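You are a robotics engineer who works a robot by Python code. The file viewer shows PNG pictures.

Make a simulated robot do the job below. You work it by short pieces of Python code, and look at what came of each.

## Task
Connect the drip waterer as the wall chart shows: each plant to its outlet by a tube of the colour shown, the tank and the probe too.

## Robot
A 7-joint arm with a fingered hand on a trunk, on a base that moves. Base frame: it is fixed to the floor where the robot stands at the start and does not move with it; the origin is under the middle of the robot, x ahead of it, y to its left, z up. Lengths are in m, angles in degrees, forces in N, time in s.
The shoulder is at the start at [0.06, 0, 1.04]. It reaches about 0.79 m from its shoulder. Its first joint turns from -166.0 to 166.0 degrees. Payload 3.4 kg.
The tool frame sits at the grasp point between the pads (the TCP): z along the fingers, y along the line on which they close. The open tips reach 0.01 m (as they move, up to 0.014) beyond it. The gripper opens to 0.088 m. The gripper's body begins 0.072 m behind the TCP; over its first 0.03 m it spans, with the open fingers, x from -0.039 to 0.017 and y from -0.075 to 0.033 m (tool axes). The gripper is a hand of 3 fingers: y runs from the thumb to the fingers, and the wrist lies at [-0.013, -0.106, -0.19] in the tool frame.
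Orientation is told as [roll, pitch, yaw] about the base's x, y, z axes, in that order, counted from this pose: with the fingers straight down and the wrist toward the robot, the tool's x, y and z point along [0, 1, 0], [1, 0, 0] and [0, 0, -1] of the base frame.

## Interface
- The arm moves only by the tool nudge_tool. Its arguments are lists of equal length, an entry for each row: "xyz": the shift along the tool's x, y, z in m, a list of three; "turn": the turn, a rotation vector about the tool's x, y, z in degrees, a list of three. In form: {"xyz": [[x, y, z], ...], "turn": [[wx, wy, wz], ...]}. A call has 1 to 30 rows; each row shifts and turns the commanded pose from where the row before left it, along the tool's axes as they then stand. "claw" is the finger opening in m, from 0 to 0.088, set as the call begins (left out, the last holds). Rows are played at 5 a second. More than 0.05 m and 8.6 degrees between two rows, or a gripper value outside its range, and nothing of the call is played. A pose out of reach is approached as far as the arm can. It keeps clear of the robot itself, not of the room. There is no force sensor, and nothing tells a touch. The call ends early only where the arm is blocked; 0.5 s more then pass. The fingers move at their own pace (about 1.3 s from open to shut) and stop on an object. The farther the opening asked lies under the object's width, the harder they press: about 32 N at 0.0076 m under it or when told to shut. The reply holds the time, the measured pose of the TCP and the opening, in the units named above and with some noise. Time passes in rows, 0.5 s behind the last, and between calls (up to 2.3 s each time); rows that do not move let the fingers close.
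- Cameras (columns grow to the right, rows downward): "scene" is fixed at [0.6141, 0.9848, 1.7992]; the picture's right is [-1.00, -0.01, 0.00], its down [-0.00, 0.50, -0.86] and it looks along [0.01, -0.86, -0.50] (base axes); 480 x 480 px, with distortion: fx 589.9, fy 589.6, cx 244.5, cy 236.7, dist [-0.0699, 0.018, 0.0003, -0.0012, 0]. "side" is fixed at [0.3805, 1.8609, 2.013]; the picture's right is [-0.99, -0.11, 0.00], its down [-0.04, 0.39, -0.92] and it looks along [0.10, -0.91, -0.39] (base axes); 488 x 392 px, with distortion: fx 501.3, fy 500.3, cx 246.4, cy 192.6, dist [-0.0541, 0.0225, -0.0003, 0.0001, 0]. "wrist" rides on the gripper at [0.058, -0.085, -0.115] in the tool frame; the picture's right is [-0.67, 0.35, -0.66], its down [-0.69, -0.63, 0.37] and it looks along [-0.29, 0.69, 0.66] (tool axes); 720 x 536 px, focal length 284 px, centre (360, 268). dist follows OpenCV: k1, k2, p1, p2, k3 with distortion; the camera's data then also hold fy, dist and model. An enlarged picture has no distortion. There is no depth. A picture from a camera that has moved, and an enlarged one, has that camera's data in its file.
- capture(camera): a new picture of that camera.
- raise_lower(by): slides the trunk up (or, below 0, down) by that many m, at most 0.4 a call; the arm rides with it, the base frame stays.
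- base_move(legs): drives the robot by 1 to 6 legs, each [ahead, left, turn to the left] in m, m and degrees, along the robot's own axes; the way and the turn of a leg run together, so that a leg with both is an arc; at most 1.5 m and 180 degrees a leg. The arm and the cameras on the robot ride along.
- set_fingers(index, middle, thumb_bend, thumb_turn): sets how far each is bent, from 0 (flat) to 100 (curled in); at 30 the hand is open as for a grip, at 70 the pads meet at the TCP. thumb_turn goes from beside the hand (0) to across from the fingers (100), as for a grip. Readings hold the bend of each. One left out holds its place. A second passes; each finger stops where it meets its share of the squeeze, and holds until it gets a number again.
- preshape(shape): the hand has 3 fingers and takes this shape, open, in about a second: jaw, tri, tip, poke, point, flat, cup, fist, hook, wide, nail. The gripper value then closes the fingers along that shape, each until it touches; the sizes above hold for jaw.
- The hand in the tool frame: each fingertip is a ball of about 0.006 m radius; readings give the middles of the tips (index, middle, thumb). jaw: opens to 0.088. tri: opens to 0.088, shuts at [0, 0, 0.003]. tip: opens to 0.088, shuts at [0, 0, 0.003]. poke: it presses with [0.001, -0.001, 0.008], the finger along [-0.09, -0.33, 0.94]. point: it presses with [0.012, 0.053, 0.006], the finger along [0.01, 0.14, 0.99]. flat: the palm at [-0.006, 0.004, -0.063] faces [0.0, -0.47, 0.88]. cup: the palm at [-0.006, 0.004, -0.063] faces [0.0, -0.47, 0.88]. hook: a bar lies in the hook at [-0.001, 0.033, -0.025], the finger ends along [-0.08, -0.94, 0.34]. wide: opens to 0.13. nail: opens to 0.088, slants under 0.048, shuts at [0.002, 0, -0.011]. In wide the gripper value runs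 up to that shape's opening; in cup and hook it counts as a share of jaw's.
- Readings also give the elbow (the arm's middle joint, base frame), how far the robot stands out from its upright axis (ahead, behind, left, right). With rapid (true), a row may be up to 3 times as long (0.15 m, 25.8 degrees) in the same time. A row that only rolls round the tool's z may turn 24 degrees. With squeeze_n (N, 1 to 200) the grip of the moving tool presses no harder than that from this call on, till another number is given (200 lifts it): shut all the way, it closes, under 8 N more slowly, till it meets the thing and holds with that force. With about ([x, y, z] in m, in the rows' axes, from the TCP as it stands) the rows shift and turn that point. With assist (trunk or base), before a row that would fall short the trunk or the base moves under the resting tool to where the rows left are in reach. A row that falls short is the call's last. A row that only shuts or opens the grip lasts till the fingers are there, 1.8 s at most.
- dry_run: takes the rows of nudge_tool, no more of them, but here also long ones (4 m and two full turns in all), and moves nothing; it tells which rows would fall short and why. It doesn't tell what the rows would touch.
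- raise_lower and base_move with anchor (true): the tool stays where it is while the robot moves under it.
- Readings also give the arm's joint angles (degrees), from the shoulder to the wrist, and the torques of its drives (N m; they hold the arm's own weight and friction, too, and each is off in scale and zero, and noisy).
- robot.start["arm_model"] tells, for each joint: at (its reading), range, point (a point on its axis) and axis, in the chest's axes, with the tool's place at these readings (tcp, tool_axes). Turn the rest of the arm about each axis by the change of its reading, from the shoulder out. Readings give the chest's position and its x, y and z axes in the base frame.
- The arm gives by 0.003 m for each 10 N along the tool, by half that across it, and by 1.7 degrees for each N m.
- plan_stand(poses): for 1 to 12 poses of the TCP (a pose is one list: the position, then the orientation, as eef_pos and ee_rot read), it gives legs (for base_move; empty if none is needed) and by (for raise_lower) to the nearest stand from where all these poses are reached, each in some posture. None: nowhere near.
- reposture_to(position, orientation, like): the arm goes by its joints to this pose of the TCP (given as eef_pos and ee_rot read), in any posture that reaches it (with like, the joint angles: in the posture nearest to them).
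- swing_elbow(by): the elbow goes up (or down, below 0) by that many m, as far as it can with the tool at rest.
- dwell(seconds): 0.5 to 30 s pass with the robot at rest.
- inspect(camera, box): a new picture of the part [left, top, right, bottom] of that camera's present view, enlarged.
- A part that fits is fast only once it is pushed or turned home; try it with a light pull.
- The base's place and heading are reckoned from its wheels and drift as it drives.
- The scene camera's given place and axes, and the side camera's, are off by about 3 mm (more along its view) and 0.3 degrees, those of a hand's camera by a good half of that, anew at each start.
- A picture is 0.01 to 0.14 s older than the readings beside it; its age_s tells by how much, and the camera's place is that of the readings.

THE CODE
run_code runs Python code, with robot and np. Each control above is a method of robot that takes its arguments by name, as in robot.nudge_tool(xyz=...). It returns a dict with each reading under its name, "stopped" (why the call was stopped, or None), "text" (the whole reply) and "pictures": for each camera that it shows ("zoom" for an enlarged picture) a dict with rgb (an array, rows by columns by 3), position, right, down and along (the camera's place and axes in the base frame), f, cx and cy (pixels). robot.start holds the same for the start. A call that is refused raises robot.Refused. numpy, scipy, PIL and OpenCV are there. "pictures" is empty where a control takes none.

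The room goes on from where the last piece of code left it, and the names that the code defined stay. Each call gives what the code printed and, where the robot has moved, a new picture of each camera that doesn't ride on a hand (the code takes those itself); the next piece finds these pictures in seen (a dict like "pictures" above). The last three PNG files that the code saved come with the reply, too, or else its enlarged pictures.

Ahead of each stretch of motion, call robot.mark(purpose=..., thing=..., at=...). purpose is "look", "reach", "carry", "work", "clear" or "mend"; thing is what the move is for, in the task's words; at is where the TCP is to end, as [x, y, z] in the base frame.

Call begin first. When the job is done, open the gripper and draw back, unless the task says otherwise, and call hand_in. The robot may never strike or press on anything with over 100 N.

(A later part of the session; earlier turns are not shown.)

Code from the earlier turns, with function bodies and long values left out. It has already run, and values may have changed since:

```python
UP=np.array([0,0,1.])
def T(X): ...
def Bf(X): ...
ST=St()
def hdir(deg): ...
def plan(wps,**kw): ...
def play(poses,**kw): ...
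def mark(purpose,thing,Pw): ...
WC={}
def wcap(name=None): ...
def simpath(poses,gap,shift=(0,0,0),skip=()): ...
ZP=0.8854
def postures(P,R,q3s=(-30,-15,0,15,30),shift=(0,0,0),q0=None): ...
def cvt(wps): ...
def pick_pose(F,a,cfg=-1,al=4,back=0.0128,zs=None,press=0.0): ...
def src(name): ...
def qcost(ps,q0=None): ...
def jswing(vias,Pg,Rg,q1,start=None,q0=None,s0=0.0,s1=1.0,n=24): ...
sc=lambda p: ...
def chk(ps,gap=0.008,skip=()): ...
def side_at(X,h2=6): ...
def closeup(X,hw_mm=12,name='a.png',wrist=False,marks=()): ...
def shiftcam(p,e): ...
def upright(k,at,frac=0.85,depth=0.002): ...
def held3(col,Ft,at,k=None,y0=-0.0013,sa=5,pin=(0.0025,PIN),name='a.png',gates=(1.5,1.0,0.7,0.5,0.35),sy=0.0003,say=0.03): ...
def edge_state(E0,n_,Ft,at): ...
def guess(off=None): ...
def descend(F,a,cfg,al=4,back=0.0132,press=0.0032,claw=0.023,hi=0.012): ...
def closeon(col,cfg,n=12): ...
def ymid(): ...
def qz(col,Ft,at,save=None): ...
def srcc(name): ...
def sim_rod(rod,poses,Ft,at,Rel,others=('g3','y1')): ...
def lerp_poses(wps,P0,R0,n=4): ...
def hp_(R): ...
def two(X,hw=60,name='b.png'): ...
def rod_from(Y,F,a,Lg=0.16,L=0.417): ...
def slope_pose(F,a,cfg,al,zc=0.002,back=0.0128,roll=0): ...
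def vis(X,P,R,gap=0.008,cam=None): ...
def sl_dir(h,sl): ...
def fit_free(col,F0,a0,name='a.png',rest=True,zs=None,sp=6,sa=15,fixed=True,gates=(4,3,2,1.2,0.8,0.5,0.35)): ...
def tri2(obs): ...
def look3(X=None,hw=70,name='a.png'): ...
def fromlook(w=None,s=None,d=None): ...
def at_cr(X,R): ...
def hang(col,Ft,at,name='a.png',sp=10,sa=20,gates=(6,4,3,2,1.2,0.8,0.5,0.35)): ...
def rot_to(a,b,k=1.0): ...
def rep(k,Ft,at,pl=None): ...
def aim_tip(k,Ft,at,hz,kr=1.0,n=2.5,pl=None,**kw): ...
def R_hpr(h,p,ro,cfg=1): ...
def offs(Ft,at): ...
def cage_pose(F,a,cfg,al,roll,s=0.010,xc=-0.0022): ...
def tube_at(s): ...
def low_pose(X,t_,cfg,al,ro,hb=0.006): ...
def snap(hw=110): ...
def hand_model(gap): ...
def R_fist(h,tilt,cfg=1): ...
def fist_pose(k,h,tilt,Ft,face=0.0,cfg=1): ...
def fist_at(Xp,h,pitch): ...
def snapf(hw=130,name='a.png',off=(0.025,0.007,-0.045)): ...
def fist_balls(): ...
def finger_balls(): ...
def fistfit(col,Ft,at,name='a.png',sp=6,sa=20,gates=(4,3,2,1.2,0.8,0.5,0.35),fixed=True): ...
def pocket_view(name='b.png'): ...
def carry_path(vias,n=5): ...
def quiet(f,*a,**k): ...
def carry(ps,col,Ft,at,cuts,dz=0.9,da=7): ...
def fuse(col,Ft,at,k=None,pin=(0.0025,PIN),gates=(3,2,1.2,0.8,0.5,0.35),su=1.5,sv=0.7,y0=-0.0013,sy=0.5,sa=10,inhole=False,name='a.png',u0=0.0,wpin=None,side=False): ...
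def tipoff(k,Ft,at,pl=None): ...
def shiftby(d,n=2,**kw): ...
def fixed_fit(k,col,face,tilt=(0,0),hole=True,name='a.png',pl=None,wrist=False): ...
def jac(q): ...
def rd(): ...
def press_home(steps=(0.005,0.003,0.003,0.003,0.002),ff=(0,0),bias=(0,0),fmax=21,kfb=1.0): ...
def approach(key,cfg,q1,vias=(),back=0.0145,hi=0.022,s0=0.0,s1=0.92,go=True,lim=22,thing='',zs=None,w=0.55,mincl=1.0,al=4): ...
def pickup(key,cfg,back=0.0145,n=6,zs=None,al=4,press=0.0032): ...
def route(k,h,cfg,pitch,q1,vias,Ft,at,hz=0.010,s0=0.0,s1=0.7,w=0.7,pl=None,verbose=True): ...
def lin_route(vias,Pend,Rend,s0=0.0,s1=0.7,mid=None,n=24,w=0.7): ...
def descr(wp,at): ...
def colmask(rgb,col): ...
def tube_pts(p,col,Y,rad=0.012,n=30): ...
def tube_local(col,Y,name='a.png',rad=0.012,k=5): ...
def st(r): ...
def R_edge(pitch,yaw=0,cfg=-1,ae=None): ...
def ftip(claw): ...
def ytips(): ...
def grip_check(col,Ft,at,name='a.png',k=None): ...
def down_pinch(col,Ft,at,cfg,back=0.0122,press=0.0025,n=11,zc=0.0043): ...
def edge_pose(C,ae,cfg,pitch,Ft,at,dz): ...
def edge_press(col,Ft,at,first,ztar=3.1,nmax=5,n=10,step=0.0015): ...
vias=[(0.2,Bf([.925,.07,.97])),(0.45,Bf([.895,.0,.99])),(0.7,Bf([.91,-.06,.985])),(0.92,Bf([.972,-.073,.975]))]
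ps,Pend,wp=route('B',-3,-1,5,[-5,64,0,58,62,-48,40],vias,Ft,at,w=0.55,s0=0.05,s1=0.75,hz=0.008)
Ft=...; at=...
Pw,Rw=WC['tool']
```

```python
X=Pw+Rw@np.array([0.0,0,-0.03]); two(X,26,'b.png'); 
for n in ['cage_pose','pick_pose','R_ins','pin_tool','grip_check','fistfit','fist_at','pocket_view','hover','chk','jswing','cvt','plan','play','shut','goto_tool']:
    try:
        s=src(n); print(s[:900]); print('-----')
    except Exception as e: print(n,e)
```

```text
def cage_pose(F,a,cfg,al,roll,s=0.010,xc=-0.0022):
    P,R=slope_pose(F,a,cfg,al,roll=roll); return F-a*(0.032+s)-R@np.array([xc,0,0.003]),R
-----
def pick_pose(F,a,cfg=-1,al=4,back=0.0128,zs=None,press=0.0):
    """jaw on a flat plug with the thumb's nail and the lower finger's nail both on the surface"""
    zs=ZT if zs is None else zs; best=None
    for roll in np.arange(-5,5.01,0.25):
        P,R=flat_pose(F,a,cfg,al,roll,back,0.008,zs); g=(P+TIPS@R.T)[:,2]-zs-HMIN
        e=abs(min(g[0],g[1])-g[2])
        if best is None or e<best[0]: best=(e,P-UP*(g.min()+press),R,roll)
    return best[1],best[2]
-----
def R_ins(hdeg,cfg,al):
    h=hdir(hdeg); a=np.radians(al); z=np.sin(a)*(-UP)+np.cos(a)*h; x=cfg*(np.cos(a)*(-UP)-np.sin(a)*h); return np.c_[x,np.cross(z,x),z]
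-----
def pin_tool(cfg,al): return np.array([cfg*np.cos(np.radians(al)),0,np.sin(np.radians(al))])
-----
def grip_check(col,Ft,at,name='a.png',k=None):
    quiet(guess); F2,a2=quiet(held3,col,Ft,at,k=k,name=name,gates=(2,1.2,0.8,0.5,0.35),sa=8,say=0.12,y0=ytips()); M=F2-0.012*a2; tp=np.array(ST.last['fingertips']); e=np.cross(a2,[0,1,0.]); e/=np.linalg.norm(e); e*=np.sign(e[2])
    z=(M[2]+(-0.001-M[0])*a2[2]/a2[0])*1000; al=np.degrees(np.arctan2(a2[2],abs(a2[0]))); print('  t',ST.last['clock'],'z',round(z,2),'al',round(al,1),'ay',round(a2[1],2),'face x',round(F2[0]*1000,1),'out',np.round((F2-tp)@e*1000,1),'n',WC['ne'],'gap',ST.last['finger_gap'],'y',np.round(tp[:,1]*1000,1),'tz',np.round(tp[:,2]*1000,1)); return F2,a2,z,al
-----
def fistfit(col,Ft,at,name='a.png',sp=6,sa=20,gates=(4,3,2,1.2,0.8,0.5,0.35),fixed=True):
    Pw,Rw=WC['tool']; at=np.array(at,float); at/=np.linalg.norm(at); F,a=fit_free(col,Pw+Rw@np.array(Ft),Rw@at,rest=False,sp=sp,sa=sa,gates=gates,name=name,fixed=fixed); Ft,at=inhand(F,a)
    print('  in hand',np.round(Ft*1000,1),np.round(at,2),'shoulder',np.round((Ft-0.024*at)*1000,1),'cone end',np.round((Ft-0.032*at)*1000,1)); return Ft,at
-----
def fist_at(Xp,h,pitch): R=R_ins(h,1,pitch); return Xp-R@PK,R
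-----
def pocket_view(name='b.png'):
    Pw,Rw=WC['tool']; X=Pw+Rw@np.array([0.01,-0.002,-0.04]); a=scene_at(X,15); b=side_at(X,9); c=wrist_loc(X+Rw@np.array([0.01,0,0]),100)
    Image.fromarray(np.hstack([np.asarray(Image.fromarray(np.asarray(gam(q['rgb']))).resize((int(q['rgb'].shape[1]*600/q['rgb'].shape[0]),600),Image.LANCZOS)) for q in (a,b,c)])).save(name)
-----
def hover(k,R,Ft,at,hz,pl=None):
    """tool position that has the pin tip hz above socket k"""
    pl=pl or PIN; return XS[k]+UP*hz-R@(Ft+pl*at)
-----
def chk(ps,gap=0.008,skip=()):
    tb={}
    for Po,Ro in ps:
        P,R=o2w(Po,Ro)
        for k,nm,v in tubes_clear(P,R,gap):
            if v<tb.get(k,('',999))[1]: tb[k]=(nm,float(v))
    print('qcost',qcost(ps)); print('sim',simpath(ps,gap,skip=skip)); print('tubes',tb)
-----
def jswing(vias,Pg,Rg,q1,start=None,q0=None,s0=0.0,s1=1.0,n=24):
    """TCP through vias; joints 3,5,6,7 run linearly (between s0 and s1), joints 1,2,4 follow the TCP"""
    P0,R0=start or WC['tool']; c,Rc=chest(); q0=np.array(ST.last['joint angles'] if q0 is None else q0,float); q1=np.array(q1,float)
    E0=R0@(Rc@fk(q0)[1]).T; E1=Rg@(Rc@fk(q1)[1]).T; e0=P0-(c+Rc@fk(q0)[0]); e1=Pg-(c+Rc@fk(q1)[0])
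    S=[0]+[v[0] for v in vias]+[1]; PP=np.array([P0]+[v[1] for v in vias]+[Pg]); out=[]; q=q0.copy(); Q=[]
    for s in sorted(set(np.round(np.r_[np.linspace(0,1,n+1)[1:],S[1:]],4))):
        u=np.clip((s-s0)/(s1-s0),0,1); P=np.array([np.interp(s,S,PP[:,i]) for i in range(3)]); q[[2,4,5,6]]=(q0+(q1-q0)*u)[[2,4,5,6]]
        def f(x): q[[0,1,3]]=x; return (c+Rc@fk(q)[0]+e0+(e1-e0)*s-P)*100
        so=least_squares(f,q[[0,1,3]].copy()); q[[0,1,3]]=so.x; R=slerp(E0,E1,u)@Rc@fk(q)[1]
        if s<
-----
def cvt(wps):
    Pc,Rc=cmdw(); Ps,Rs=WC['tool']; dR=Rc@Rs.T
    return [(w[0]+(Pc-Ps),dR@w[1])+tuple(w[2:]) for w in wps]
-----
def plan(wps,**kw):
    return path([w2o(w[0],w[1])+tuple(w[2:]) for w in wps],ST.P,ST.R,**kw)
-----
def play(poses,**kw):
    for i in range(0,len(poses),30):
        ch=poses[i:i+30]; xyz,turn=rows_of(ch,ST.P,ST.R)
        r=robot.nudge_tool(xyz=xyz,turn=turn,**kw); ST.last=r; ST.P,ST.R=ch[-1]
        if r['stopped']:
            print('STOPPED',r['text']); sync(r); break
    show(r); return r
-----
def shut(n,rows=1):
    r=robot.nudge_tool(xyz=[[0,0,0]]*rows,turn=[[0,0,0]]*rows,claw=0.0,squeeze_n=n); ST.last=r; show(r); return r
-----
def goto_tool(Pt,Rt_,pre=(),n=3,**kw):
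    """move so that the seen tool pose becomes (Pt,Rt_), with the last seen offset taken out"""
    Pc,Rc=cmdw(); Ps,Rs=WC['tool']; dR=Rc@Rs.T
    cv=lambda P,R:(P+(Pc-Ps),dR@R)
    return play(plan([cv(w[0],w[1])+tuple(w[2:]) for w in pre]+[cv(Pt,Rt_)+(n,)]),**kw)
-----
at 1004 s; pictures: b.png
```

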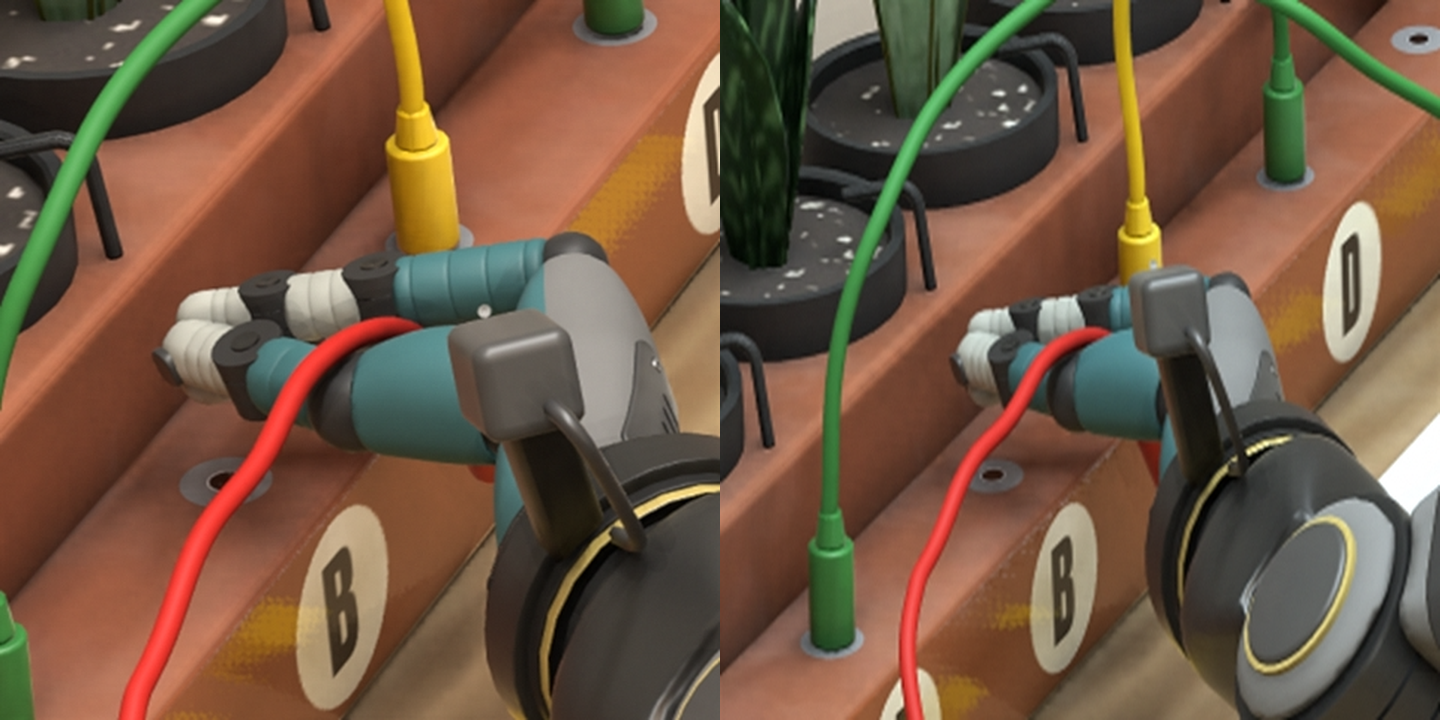

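```python
print(src('src') if 0 else '')
import linecache,re
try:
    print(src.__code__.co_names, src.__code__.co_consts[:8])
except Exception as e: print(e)
ks=[k for k in linecache.cache if not str(k).startswith('/')]
print(len(ks),ks[:3],ks[-3:])
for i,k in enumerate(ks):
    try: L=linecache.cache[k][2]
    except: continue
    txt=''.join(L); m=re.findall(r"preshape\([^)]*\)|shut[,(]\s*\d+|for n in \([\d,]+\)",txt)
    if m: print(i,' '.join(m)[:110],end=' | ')
```

```text
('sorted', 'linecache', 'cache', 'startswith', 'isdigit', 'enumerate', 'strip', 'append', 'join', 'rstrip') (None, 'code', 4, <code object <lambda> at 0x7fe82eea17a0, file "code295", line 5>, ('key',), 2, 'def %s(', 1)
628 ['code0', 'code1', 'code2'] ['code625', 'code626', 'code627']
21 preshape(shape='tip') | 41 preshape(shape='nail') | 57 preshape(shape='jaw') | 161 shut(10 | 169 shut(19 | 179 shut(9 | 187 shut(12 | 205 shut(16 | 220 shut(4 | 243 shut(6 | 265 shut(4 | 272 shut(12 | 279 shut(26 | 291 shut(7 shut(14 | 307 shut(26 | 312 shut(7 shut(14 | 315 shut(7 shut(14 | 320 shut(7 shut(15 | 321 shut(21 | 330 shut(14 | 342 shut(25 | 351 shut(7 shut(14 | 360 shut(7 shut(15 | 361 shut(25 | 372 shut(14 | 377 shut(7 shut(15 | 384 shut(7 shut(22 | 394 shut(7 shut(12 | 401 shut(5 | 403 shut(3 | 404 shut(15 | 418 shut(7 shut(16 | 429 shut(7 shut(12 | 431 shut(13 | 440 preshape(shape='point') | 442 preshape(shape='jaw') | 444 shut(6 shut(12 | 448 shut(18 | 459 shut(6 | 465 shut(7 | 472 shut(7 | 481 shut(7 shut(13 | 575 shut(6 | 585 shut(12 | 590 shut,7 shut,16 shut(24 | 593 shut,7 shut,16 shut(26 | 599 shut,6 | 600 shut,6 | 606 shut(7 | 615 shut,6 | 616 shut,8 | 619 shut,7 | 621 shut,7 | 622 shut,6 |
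at 1004 s; pictures: none, as the robot has not moved
```

```python
for n in ['postures','qcost','simpath','guess','held3','fit_free','fuse','press_home','regrip_pose','see_lab','see','tipoff','seat','shiftby','rd','replug','locate','lin_route','ytips']:
    try:
        s=src(n); print(s[:2600]); print('-----')
    except Exception as e: print(n,e)
```

```text
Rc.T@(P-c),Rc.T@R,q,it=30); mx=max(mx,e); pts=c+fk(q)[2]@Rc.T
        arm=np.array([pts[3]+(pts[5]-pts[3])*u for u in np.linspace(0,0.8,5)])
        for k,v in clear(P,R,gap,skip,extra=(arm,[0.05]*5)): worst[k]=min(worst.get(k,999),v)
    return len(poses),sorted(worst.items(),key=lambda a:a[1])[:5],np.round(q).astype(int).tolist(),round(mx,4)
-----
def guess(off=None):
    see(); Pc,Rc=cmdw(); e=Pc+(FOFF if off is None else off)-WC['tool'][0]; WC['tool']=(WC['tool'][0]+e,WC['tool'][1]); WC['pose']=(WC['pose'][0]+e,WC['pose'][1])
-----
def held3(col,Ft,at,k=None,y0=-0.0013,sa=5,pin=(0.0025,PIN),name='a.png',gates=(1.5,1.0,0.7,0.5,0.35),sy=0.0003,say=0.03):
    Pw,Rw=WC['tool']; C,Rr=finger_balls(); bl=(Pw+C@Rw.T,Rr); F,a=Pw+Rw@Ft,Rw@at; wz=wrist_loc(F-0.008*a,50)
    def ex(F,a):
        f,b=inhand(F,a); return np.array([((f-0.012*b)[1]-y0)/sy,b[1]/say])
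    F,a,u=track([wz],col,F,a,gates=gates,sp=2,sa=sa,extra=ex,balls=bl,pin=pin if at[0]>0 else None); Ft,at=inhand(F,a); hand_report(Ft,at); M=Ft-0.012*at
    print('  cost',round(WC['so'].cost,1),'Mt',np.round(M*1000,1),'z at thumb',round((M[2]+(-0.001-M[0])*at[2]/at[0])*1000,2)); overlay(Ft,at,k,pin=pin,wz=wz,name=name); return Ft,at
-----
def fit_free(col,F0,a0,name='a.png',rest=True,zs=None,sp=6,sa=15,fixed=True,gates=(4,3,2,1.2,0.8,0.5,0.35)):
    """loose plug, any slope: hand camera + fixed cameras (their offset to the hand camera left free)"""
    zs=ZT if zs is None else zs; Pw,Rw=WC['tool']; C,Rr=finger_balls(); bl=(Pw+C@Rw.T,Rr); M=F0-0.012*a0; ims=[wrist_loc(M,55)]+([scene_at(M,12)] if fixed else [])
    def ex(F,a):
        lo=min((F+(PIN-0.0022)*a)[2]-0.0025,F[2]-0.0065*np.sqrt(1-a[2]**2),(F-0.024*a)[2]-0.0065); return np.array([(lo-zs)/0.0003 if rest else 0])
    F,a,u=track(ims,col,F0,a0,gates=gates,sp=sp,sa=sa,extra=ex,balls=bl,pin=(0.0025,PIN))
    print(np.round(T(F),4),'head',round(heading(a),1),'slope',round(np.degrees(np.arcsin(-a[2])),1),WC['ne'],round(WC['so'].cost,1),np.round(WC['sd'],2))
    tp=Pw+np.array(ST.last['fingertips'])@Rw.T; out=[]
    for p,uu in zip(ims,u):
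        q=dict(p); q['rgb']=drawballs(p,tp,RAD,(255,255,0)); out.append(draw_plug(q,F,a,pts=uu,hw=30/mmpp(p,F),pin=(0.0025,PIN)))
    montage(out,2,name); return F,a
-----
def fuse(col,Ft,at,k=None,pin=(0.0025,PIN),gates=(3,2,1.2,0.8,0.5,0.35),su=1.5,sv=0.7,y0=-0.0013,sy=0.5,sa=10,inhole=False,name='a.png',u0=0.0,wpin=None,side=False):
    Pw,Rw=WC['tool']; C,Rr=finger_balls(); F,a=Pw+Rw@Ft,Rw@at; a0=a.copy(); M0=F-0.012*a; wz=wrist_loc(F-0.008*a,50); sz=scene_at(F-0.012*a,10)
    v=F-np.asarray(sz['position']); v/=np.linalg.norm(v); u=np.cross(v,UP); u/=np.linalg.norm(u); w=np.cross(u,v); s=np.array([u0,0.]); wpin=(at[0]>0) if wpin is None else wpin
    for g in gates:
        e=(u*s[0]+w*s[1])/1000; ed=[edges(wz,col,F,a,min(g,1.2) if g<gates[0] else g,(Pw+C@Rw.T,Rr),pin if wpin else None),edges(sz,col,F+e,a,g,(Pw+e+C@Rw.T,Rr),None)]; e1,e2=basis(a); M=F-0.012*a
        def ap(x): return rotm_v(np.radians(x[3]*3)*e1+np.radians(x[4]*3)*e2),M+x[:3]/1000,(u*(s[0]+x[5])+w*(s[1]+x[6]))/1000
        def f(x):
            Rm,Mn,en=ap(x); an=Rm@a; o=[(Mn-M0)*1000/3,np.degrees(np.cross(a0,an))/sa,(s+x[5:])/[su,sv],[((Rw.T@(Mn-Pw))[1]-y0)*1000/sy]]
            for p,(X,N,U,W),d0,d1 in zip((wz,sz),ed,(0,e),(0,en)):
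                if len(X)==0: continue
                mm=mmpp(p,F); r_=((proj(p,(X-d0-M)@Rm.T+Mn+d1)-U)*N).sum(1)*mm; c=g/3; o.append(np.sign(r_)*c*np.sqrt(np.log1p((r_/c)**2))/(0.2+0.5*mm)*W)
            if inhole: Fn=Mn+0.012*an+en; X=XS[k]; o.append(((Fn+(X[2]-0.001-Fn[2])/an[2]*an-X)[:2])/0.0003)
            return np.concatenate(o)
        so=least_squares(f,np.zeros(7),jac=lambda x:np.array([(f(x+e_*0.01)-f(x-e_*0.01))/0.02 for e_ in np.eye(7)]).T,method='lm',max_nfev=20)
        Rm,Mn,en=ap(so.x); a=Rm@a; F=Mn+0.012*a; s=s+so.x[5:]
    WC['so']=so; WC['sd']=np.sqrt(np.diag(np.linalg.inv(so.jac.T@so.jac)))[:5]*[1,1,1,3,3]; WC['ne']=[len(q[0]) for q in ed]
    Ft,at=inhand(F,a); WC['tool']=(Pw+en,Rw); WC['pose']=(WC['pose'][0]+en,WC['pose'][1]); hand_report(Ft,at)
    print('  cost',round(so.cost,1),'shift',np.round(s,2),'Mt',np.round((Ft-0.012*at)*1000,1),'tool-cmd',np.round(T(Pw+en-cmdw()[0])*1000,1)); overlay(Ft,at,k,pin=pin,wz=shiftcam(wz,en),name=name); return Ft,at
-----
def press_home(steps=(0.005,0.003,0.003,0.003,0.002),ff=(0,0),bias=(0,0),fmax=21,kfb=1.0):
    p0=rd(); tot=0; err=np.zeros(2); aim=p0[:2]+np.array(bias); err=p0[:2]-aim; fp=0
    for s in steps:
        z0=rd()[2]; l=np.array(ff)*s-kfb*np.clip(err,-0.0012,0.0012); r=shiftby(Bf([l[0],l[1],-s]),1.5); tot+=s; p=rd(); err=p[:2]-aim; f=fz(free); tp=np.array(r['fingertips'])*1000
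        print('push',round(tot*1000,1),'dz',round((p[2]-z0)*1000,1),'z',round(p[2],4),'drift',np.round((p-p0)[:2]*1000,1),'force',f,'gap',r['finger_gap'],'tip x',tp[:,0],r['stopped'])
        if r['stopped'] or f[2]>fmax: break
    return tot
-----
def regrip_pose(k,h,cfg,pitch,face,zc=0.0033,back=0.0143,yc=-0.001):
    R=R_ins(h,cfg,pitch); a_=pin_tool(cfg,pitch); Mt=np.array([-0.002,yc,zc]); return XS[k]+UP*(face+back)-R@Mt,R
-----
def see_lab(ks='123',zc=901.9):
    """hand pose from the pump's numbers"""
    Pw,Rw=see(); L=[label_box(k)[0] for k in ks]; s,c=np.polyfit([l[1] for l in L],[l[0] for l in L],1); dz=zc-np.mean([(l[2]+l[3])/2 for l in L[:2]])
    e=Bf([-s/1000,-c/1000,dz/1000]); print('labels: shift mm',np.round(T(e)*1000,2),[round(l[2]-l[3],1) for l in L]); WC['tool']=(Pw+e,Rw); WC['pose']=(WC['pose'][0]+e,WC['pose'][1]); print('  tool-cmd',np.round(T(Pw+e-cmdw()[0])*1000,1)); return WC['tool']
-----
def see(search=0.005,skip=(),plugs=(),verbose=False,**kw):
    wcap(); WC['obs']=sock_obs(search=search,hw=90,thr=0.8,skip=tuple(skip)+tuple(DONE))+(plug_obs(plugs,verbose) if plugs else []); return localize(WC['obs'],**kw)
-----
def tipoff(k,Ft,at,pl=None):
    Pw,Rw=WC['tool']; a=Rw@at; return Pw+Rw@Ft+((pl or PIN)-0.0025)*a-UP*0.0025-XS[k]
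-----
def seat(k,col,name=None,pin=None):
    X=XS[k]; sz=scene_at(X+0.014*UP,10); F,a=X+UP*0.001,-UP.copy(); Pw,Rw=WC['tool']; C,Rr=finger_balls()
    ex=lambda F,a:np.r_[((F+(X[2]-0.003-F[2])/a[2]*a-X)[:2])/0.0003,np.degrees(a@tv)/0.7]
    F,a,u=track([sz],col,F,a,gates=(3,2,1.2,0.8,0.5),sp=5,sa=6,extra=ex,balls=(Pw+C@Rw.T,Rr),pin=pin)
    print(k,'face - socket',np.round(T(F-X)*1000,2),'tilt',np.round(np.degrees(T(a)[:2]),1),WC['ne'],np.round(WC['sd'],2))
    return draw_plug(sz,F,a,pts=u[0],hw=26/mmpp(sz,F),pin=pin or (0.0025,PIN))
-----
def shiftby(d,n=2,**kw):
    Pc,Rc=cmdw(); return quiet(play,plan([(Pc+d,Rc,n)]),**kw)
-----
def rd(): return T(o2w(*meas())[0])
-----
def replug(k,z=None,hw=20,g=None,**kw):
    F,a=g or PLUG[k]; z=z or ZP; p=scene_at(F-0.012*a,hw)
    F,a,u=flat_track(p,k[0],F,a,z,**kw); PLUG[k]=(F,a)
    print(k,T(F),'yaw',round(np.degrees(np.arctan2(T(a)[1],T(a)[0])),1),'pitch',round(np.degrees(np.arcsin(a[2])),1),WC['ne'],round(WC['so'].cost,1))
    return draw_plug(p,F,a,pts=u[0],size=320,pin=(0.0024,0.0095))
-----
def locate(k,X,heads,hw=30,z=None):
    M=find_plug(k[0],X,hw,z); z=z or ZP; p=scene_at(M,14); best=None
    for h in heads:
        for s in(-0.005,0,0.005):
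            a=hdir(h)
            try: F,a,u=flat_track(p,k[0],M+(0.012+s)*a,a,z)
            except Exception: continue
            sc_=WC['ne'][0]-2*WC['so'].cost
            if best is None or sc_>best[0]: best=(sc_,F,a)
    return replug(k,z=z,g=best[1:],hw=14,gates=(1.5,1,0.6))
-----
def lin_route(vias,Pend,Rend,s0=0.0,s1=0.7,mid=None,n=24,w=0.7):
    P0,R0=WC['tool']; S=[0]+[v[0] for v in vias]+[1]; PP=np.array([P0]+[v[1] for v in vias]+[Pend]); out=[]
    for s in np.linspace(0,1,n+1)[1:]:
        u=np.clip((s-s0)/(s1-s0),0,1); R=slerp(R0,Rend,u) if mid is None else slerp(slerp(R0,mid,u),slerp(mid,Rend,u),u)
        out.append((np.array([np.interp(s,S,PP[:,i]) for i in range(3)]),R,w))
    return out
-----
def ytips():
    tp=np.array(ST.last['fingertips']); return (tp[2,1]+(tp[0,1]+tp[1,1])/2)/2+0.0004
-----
at 1004 s; pictures: none, as the robot has not moved
```

```python
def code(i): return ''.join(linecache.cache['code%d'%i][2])
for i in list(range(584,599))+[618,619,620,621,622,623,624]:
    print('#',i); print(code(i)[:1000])
```

```text
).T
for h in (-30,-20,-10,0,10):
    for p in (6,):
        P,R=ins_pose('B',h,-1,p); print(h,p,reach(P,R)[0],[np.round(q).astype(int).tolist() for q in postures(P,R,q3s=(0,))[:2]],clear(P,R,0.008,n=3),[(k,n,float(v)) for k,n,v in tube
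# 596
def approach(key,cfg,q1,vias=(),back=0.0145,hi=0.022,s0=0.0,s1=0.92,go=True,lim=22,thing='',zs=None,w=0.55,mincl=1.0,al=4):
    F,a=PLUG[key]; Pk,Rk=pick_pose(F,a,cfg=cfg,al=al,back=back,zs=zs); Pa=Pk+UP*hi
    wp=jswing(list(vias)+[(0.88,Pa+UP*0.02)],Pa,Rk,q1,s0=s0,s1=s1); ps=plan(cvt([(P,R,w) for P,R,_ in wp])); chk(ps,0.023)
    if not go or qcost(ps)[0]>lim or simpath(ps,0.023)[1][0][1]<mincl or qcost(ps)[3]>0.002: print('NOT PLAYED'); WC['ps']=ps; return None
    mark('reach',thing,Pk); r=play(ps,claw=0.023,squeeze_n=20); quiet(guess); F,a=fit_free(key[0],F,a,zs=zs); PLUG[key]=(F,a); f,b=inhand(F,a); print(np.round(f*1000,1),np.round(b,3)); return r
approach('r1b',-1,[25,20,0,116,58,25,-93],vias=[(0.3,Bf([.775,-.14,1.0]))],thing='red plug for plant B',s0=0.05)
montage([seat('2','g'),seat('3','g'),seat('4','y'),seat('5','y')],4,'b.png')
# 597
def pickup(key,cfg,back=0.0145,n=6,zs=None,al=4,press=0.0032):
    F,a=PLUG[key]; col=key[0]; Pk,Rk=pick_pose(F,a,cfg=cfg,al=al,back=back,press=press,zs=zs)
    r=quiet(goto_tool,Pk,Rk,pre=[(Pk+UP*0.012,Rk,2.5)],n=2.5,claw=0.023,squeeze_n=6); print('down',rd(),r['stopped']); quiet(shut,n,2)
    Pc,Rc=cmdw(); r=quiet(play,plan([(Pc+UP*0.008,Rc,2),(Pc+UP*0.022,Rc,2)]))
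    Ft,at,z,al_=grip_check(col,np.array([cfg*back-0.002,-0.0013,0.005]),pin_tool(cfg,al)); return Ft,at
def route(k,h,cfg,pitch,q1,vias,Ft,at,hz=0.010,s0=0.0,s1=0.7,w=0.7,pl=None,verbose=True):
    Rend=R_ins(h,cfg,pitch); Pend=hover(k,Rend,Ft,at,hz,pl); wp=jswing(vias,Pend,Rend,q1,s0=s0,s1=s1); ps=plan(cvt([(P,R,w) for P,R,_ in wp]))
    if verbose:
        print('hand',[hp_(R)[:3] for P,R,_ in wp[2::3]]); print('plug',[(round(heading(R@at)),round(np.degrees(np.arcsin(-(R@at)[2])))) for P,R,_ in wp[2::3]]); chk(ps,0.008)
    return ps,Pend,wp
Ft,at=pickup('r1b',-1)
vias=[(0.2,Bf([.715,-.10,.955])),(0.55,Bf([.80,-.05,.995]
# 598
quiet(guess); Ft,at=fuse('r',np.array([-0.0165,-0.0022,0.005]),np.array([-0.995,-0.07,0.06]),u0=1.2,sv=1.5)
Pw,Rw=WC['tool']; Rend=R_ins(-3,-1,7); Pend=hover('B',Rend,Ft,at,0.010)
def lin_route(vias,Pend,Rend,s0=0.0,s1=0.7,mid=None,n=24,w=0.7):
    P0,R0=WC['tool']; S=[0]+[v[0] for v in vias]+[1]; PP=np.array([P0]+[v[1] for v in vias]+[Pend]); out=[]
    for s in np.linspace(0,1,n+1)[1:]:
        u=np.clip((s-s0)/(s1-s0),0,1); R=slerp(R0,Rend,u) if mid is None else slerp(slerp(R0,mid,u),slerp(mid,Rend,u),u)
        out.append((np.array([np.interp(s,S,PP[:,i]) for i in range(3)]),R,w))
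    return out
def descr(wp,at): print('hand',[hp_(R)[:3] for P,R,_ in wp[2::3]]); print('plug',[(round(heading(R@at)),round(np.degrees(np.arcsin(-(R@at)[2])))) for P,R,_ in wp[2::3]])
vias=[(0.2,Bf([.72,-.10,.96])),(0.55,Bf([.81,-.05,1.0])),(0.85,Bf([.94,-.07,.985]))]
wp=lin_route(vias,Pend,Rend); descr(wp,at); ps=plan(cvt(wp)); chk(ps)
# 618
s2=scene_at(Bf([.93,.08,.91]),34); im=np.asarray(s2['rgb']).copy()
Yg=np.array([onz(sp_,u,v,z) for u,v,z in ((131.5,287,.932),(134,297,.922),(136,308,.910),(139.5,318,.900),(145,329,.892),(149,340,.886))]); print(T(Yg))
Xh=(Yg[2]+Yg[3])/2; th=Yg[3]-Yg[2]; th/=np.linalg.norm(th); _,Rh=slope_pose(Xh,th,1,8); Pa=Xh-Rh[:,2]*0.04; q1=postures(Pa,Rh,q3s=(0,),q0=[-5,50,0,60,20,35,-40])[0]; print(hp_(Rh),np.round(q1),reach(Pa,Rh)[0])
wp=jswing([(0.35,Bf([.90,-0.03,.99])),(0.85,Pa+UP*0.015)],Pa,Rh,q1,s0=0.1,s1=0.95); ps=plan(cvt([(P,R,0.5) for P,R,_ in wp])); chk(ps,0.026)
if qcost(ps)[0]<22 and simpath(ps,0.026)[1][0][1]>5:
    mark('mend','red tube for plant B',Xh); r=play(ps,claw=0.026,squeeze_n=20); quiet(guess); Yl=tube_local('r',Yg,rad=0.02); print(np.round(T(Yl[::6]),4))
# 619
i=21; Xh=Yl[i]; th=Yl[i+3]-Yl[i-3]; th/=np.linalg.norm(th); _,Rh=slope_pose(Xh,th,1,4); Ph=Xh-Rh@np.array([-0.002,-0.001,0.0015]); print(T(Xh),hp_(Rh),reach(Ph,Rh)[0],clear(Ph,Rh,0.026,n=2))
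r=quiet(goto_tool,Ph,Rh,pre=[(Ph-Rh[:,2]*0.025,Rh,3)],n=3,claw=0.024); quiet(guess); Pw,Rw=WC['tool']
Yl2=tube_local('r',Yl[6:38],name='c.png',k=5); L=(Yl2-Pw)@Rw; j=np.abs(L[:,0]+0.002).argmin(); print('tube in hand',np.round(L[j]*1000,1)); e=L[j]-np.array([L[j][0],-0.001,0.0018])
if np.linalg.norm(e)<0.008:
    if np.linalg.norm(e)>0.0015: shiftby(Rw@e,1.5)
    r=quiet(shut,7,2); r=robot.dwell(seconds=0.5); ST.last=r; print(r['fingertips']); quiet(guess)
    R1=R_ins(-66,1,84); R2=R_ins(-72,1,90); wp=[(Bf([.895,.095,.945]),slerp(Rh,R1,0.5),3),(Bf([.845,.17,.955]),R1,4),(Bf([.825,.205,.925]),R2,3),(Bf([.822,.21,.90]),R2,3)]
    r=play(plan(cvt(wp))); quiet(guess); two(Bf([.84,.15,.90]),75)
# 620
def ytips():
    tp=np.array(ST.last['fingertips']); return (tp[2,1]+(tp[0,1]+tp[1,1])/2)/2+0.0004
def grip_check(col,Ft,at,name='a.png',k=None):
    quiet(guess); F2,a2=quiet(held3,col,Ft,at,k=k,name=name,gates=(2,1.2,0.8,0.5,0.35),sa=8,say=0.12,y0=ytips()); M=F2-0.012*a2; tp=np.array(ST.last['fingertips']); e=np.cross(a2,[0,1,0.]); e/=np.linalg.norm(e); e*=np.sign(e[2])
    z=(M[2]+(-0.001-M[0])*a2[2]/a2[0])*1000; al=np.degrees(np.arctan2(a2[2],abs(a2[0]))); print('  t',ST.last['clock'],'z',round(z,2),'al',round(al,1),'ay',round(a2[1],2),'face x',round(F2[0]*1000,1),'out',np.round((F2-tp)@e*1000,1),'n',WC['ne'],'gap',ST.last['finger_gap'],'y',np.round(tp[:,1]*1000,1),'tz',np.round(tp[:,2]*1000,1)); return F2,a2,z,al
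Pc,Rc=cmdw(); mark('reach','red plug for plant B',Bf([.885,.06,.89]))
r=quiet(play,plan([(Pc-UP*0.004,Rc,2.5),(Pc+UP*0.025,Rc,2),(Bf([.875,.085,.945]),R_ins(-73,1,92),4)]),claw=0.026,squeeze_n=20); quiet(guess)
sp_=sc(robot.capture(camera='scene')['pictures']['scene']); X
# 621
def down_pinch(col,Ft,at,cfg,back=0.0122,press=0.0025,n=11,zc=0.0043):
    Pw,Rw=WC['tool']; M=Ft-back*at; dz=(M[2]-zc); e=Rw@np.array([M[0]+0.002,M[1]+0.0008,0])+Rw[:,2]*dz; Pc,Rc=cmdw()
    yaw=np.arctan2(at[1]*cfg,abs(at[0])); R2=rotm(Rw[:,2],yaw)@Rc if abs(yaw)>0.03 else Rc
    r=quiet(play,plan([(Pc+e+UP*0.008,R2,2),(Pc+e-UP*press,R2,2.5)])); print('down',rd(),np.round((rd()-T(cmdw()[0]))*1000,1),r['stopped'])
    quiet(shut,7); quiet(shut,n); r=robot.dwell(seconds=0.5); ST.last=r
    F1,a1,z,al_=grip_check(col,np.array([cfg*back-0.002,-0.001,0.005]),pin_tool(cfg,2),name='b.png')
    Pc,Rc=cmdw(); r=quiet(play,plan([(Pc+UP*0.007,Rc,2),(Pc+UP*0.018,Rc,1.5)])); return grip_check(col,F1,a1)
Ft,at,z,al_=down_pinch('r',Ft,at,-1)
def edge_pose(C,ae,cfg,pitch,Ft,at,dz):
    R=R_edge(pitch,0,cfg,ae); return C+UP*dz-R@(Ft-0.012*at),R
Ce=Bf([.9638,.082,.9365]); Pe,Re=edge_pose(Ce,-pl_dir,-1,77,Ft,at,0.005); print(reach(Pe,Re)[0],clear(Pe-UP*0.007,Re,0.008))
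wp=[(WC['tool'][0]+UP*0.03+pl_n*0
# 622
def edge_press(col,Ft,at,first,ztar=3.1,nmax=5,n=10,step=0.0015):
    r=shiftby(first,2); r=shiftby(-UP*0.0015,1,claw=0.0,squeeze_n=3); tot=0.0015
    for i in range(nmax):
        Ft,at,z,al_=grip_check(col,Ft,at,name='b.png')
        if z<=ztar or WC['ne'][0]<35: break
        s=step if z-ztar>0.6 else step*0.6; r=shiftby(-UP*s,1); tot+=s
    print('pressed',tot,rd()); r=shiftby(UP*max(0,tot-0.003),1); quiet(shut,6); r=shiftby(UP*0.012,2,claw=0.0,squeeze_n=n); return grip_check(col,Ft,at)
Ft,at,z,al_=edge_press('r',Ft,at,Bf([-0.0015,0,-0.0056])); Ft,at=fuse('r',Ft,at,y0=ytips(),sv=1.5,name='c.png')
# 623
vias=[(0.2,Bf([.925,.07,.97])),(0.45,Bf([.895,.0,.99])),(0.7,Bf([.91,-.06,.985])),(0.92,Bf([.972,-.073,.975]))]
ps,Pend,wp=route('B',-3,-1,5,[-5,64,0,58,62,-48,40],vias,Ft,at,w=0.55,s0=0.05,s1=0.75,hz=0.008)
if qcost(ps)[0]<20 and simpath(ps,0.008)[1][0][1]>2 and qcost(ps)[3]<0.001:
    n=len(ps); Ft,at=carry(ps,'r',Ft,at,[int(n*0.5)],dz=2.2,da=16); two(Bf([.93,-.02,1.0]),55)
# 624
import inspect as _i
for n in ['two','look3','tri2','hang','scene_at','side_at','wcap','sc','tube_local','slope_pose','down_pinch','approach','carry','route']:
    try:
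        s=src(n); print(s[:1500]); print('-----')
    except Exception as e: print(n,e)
at 1004 s; pictures: none, as the robot has not moved
```

```python
quiet(guess)
a_=hdir(-85); Pk,Rk=pick_pose(Bf([.885,.03,ZP]),a_,cfg=-1,al=1,back=0.04); Pa=Pk+UP*0.022
q1=postures(Pa,Rk,q3s=(0,),q0=[-5,50,0,60,20,35,-40])[0]; print(T(Pa),hp_(Rk),np.round(q1))
vias=[(0.2,Bf([.945,-.065,.972])),(0.5,Bf([.905,-.01,.965])),(0.8,Bf([.888,.05,.93]))]
wp=jswing(vias,Pa,Rk,q1,s0=0.12,s1=0.95); ps=plan(cvt([(P,R,0.6) for P,R,_ in wp])); chk(ps,0.004)
if qcost(ps)[0]<22 and simpath(ps,0.004)[1][0][1]>2:
    mark('mend','red plug for plant B',Pa); r=play(ps); quiet(guess); look3(hw=120); two(Bf([.88,.07,.91]),50)
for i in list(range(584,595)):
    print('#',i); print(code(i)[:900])
```

```text
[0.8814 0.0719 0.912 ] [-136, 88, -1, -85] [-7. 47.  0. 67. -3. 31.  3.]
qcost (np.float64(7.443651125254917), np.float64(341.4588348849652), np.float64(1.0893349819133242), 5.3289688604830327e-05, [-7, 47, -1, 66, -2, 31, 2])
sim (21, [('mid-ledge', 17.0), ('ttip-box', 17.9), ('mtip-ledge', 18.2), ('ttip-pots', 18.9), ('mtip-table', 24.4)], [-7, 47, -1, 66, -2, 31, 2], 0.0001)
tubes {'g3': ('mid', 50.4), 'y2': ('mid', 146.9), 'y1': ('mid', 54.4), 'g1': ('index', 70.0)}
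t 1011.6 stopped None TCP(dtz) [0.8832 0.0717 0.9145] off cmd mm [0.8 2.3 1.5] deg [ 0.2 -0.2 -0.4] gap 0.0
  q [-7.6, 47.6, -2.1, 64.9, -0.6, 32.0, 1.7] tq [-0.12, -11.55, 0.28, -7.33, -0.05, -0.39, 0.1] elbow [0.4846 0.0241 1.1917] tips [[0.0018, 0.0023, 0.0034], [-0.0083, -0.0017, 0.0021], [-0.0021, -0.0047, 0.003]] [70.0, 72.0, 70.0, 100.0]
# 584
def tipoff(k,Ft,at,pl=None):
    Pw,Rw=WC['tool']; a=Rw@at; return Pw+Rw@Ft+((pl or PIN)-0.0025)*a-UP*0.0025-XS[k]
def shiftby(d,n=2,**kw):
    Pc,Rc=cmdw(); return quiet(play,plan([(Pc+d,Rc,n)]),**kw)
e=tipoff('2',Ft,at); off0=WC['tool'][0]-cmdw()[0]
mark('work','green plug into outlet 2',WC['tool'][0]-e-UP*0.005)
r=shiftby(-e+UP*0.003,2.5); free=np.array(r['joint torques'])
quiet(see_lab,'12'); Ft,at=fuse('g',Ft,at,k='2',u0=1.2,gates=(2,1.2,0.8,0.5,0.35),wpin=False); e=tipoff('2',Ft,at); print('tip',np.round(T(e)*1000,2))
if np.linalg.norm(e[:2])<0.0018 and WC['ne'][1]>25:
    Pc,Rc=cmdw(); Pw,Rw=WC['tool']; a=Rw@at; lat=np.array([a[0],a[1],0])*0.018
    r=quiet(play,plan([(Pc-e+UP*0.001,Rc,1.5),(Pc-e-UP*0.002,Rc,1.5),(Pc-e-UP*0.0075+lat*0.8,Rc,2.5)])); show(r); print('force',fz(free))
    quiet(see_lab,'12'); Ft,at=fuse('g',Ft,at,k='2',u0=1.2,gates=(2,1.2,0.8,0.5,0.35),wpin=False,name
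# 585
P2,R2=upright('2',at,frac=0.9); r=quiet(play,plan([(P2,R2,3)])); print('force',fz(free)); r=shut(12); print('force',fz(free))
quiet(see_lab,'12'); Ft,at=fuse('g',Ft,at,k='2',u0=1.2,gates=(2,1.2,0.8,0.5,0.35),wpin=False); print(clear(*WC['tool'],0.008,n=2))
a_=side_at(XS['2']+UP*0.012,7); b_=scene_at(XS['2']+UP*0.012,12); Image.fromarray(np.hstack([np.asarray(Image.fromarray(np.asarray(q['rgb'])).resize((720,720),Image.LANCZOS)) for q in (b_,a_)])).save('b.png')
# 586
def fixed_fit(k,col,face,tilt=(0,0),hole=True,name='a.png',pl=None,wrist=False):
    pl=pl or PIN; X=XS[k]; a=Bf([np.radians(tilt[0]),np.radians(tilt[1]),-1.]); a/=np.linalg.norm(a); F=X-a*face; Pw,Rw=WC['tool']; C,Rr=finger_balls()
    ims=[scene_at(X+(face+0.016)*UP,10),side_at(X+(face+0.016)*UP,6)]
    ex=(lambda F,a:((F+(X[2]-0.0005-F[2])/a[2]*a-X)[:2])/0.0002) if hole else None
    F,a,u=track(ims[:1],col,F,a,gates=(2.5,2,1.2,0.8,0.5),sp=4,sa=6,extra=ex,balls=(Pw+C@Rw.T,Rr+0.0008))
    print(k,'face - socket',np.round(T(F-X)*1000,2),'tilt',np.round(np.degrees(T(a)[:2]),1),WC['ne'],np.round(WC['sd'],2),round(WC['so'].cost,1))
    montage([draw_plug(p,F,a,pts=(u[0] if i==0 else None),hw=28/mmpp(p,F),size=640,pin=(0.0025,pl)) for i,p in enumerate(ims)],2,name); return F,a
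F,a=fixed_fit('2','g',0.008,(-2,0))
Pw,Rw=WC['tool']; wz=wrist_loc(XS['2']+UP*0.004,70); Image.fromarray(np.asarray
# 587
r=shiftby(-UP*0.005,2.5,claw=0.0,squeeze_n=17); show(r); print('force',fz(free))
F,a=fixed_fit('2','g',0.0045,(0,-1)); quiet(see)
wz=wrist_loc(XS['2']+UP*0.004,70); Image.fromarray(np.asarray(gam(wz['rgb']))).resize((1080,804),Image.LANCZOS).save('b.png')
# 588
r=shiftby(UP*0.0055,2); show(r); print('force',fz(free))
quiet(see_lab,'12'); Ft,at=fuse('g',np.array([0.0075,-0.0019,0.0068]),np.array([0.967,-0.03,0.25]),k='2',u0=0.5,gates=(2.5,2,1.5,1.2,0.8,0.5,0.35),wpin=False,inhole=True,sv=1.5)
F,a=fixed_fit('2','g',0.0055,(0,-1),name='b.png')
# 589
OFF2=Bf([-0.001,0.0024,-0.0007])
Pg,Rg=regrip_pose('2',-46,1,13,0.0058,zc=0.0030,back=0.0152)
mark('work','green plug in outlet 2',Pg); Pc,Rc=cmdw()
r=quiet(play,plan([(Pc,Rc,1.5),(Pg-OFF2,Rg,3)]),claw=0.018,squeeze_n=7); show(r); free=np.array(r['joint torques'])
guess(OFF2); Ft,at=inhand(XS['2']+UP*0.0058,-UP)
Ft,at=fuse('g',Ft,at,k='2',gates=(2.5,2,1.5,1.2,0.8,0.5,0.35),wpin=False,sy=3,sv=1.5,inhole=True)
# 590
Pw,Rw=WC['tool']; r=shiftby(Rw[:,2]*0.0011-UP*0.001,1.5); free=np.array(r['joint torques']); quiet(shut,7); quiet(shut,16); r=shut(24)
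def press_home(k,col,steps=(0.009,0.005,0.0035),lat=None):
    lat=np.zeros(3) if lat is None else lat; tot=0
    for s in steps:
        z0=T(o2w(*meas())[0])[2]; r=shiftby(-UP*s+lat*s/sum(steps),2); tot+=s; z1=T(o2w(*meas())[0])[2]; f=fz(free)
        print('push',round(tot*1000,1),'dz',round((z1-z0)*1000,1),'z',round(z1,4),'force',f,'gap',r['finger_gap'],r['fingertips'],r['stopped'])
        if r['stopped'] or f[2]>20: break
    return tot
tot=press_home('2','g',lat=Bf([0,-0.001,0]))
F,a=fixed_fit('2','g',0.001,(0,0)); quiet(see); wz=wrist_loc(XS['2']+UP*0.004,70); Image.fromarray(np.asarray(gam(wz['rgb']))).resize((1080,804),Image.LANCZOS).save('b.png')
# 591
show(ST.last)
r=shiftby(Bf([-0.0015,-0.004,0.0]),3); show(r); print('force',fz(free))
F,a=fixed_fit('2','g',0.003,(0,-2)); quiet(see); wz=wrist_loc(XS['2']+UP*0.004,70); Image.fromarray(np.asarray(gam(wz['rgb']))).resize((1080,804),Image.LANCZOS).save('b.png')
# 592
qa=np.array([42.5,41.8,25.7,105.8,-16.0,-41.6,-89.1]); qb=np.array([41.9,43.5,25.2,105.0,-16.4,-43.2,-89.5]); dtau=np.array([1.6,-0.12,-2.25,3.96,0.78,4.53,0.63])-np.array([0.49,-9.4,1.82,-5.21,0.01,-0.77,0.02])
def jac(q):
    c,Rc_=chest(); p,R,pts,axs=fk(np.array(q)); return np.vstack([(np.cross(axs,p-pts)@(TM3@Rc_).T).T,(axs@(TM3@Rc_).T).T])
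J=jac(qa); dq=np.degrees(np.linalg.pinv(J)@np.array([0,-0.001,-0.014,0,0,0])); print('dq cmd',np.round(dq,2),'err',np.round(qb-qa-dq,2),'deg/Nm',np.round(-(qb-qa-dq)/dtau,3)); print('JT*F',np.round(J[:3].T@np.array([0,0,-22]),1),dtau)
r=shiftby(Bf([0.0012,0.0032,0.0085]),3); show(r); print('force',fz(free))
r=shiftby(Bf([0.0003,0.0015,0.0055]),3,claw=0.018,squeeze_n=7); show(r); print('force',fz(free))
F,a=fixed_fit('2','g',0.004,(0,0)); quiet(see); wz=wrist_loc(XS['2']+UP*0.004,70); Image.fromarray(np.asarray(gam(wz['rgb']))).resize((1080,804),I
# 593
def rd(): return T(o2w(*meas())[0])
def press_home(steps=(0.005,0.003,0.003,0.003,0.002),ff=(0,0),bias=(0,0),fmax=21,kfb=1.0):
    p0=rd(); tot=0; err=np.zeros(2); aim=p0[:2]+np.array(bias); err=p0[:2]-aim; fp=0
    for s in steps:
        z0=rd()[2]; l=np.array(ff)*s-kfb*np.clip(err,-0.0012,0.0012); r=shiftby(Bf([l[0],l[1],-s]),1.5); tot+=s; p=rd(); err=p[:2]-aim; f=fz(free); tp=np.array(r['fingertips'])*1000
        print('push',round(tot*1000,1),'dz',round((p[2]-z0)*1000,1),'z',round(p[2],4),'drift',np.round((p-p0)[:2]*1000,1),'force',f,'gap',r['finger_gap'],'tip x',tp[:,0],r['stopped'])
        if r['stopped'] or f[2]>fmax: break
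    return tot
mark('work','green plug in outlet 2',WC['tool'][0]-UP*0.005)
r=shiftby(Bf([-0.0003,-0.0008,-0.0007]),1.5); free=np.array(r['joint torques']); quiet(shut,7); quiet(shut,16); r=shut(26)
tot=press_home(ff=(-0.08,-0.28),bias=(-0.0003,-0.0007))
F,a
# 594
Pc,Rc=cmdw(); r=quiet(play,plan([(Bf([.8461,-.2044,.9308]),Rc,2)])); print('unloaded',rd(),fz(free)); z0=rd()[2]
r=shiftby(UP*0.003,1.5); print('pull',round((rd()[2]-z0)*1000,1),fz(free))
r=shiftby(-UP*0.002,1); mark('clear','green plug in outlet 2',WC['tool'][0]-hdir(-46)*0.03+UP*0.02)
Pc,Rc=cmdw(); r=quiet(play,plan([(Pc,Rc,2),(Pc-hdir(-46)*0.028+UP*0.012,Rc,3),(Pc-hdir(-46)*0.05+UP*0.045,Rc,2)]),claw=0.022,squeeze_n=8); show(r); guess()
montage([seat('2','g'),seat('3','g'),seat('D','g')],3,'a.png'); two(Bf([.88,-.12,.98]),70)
at 1012 s; pictures: scene, side, a.png, b.png
```

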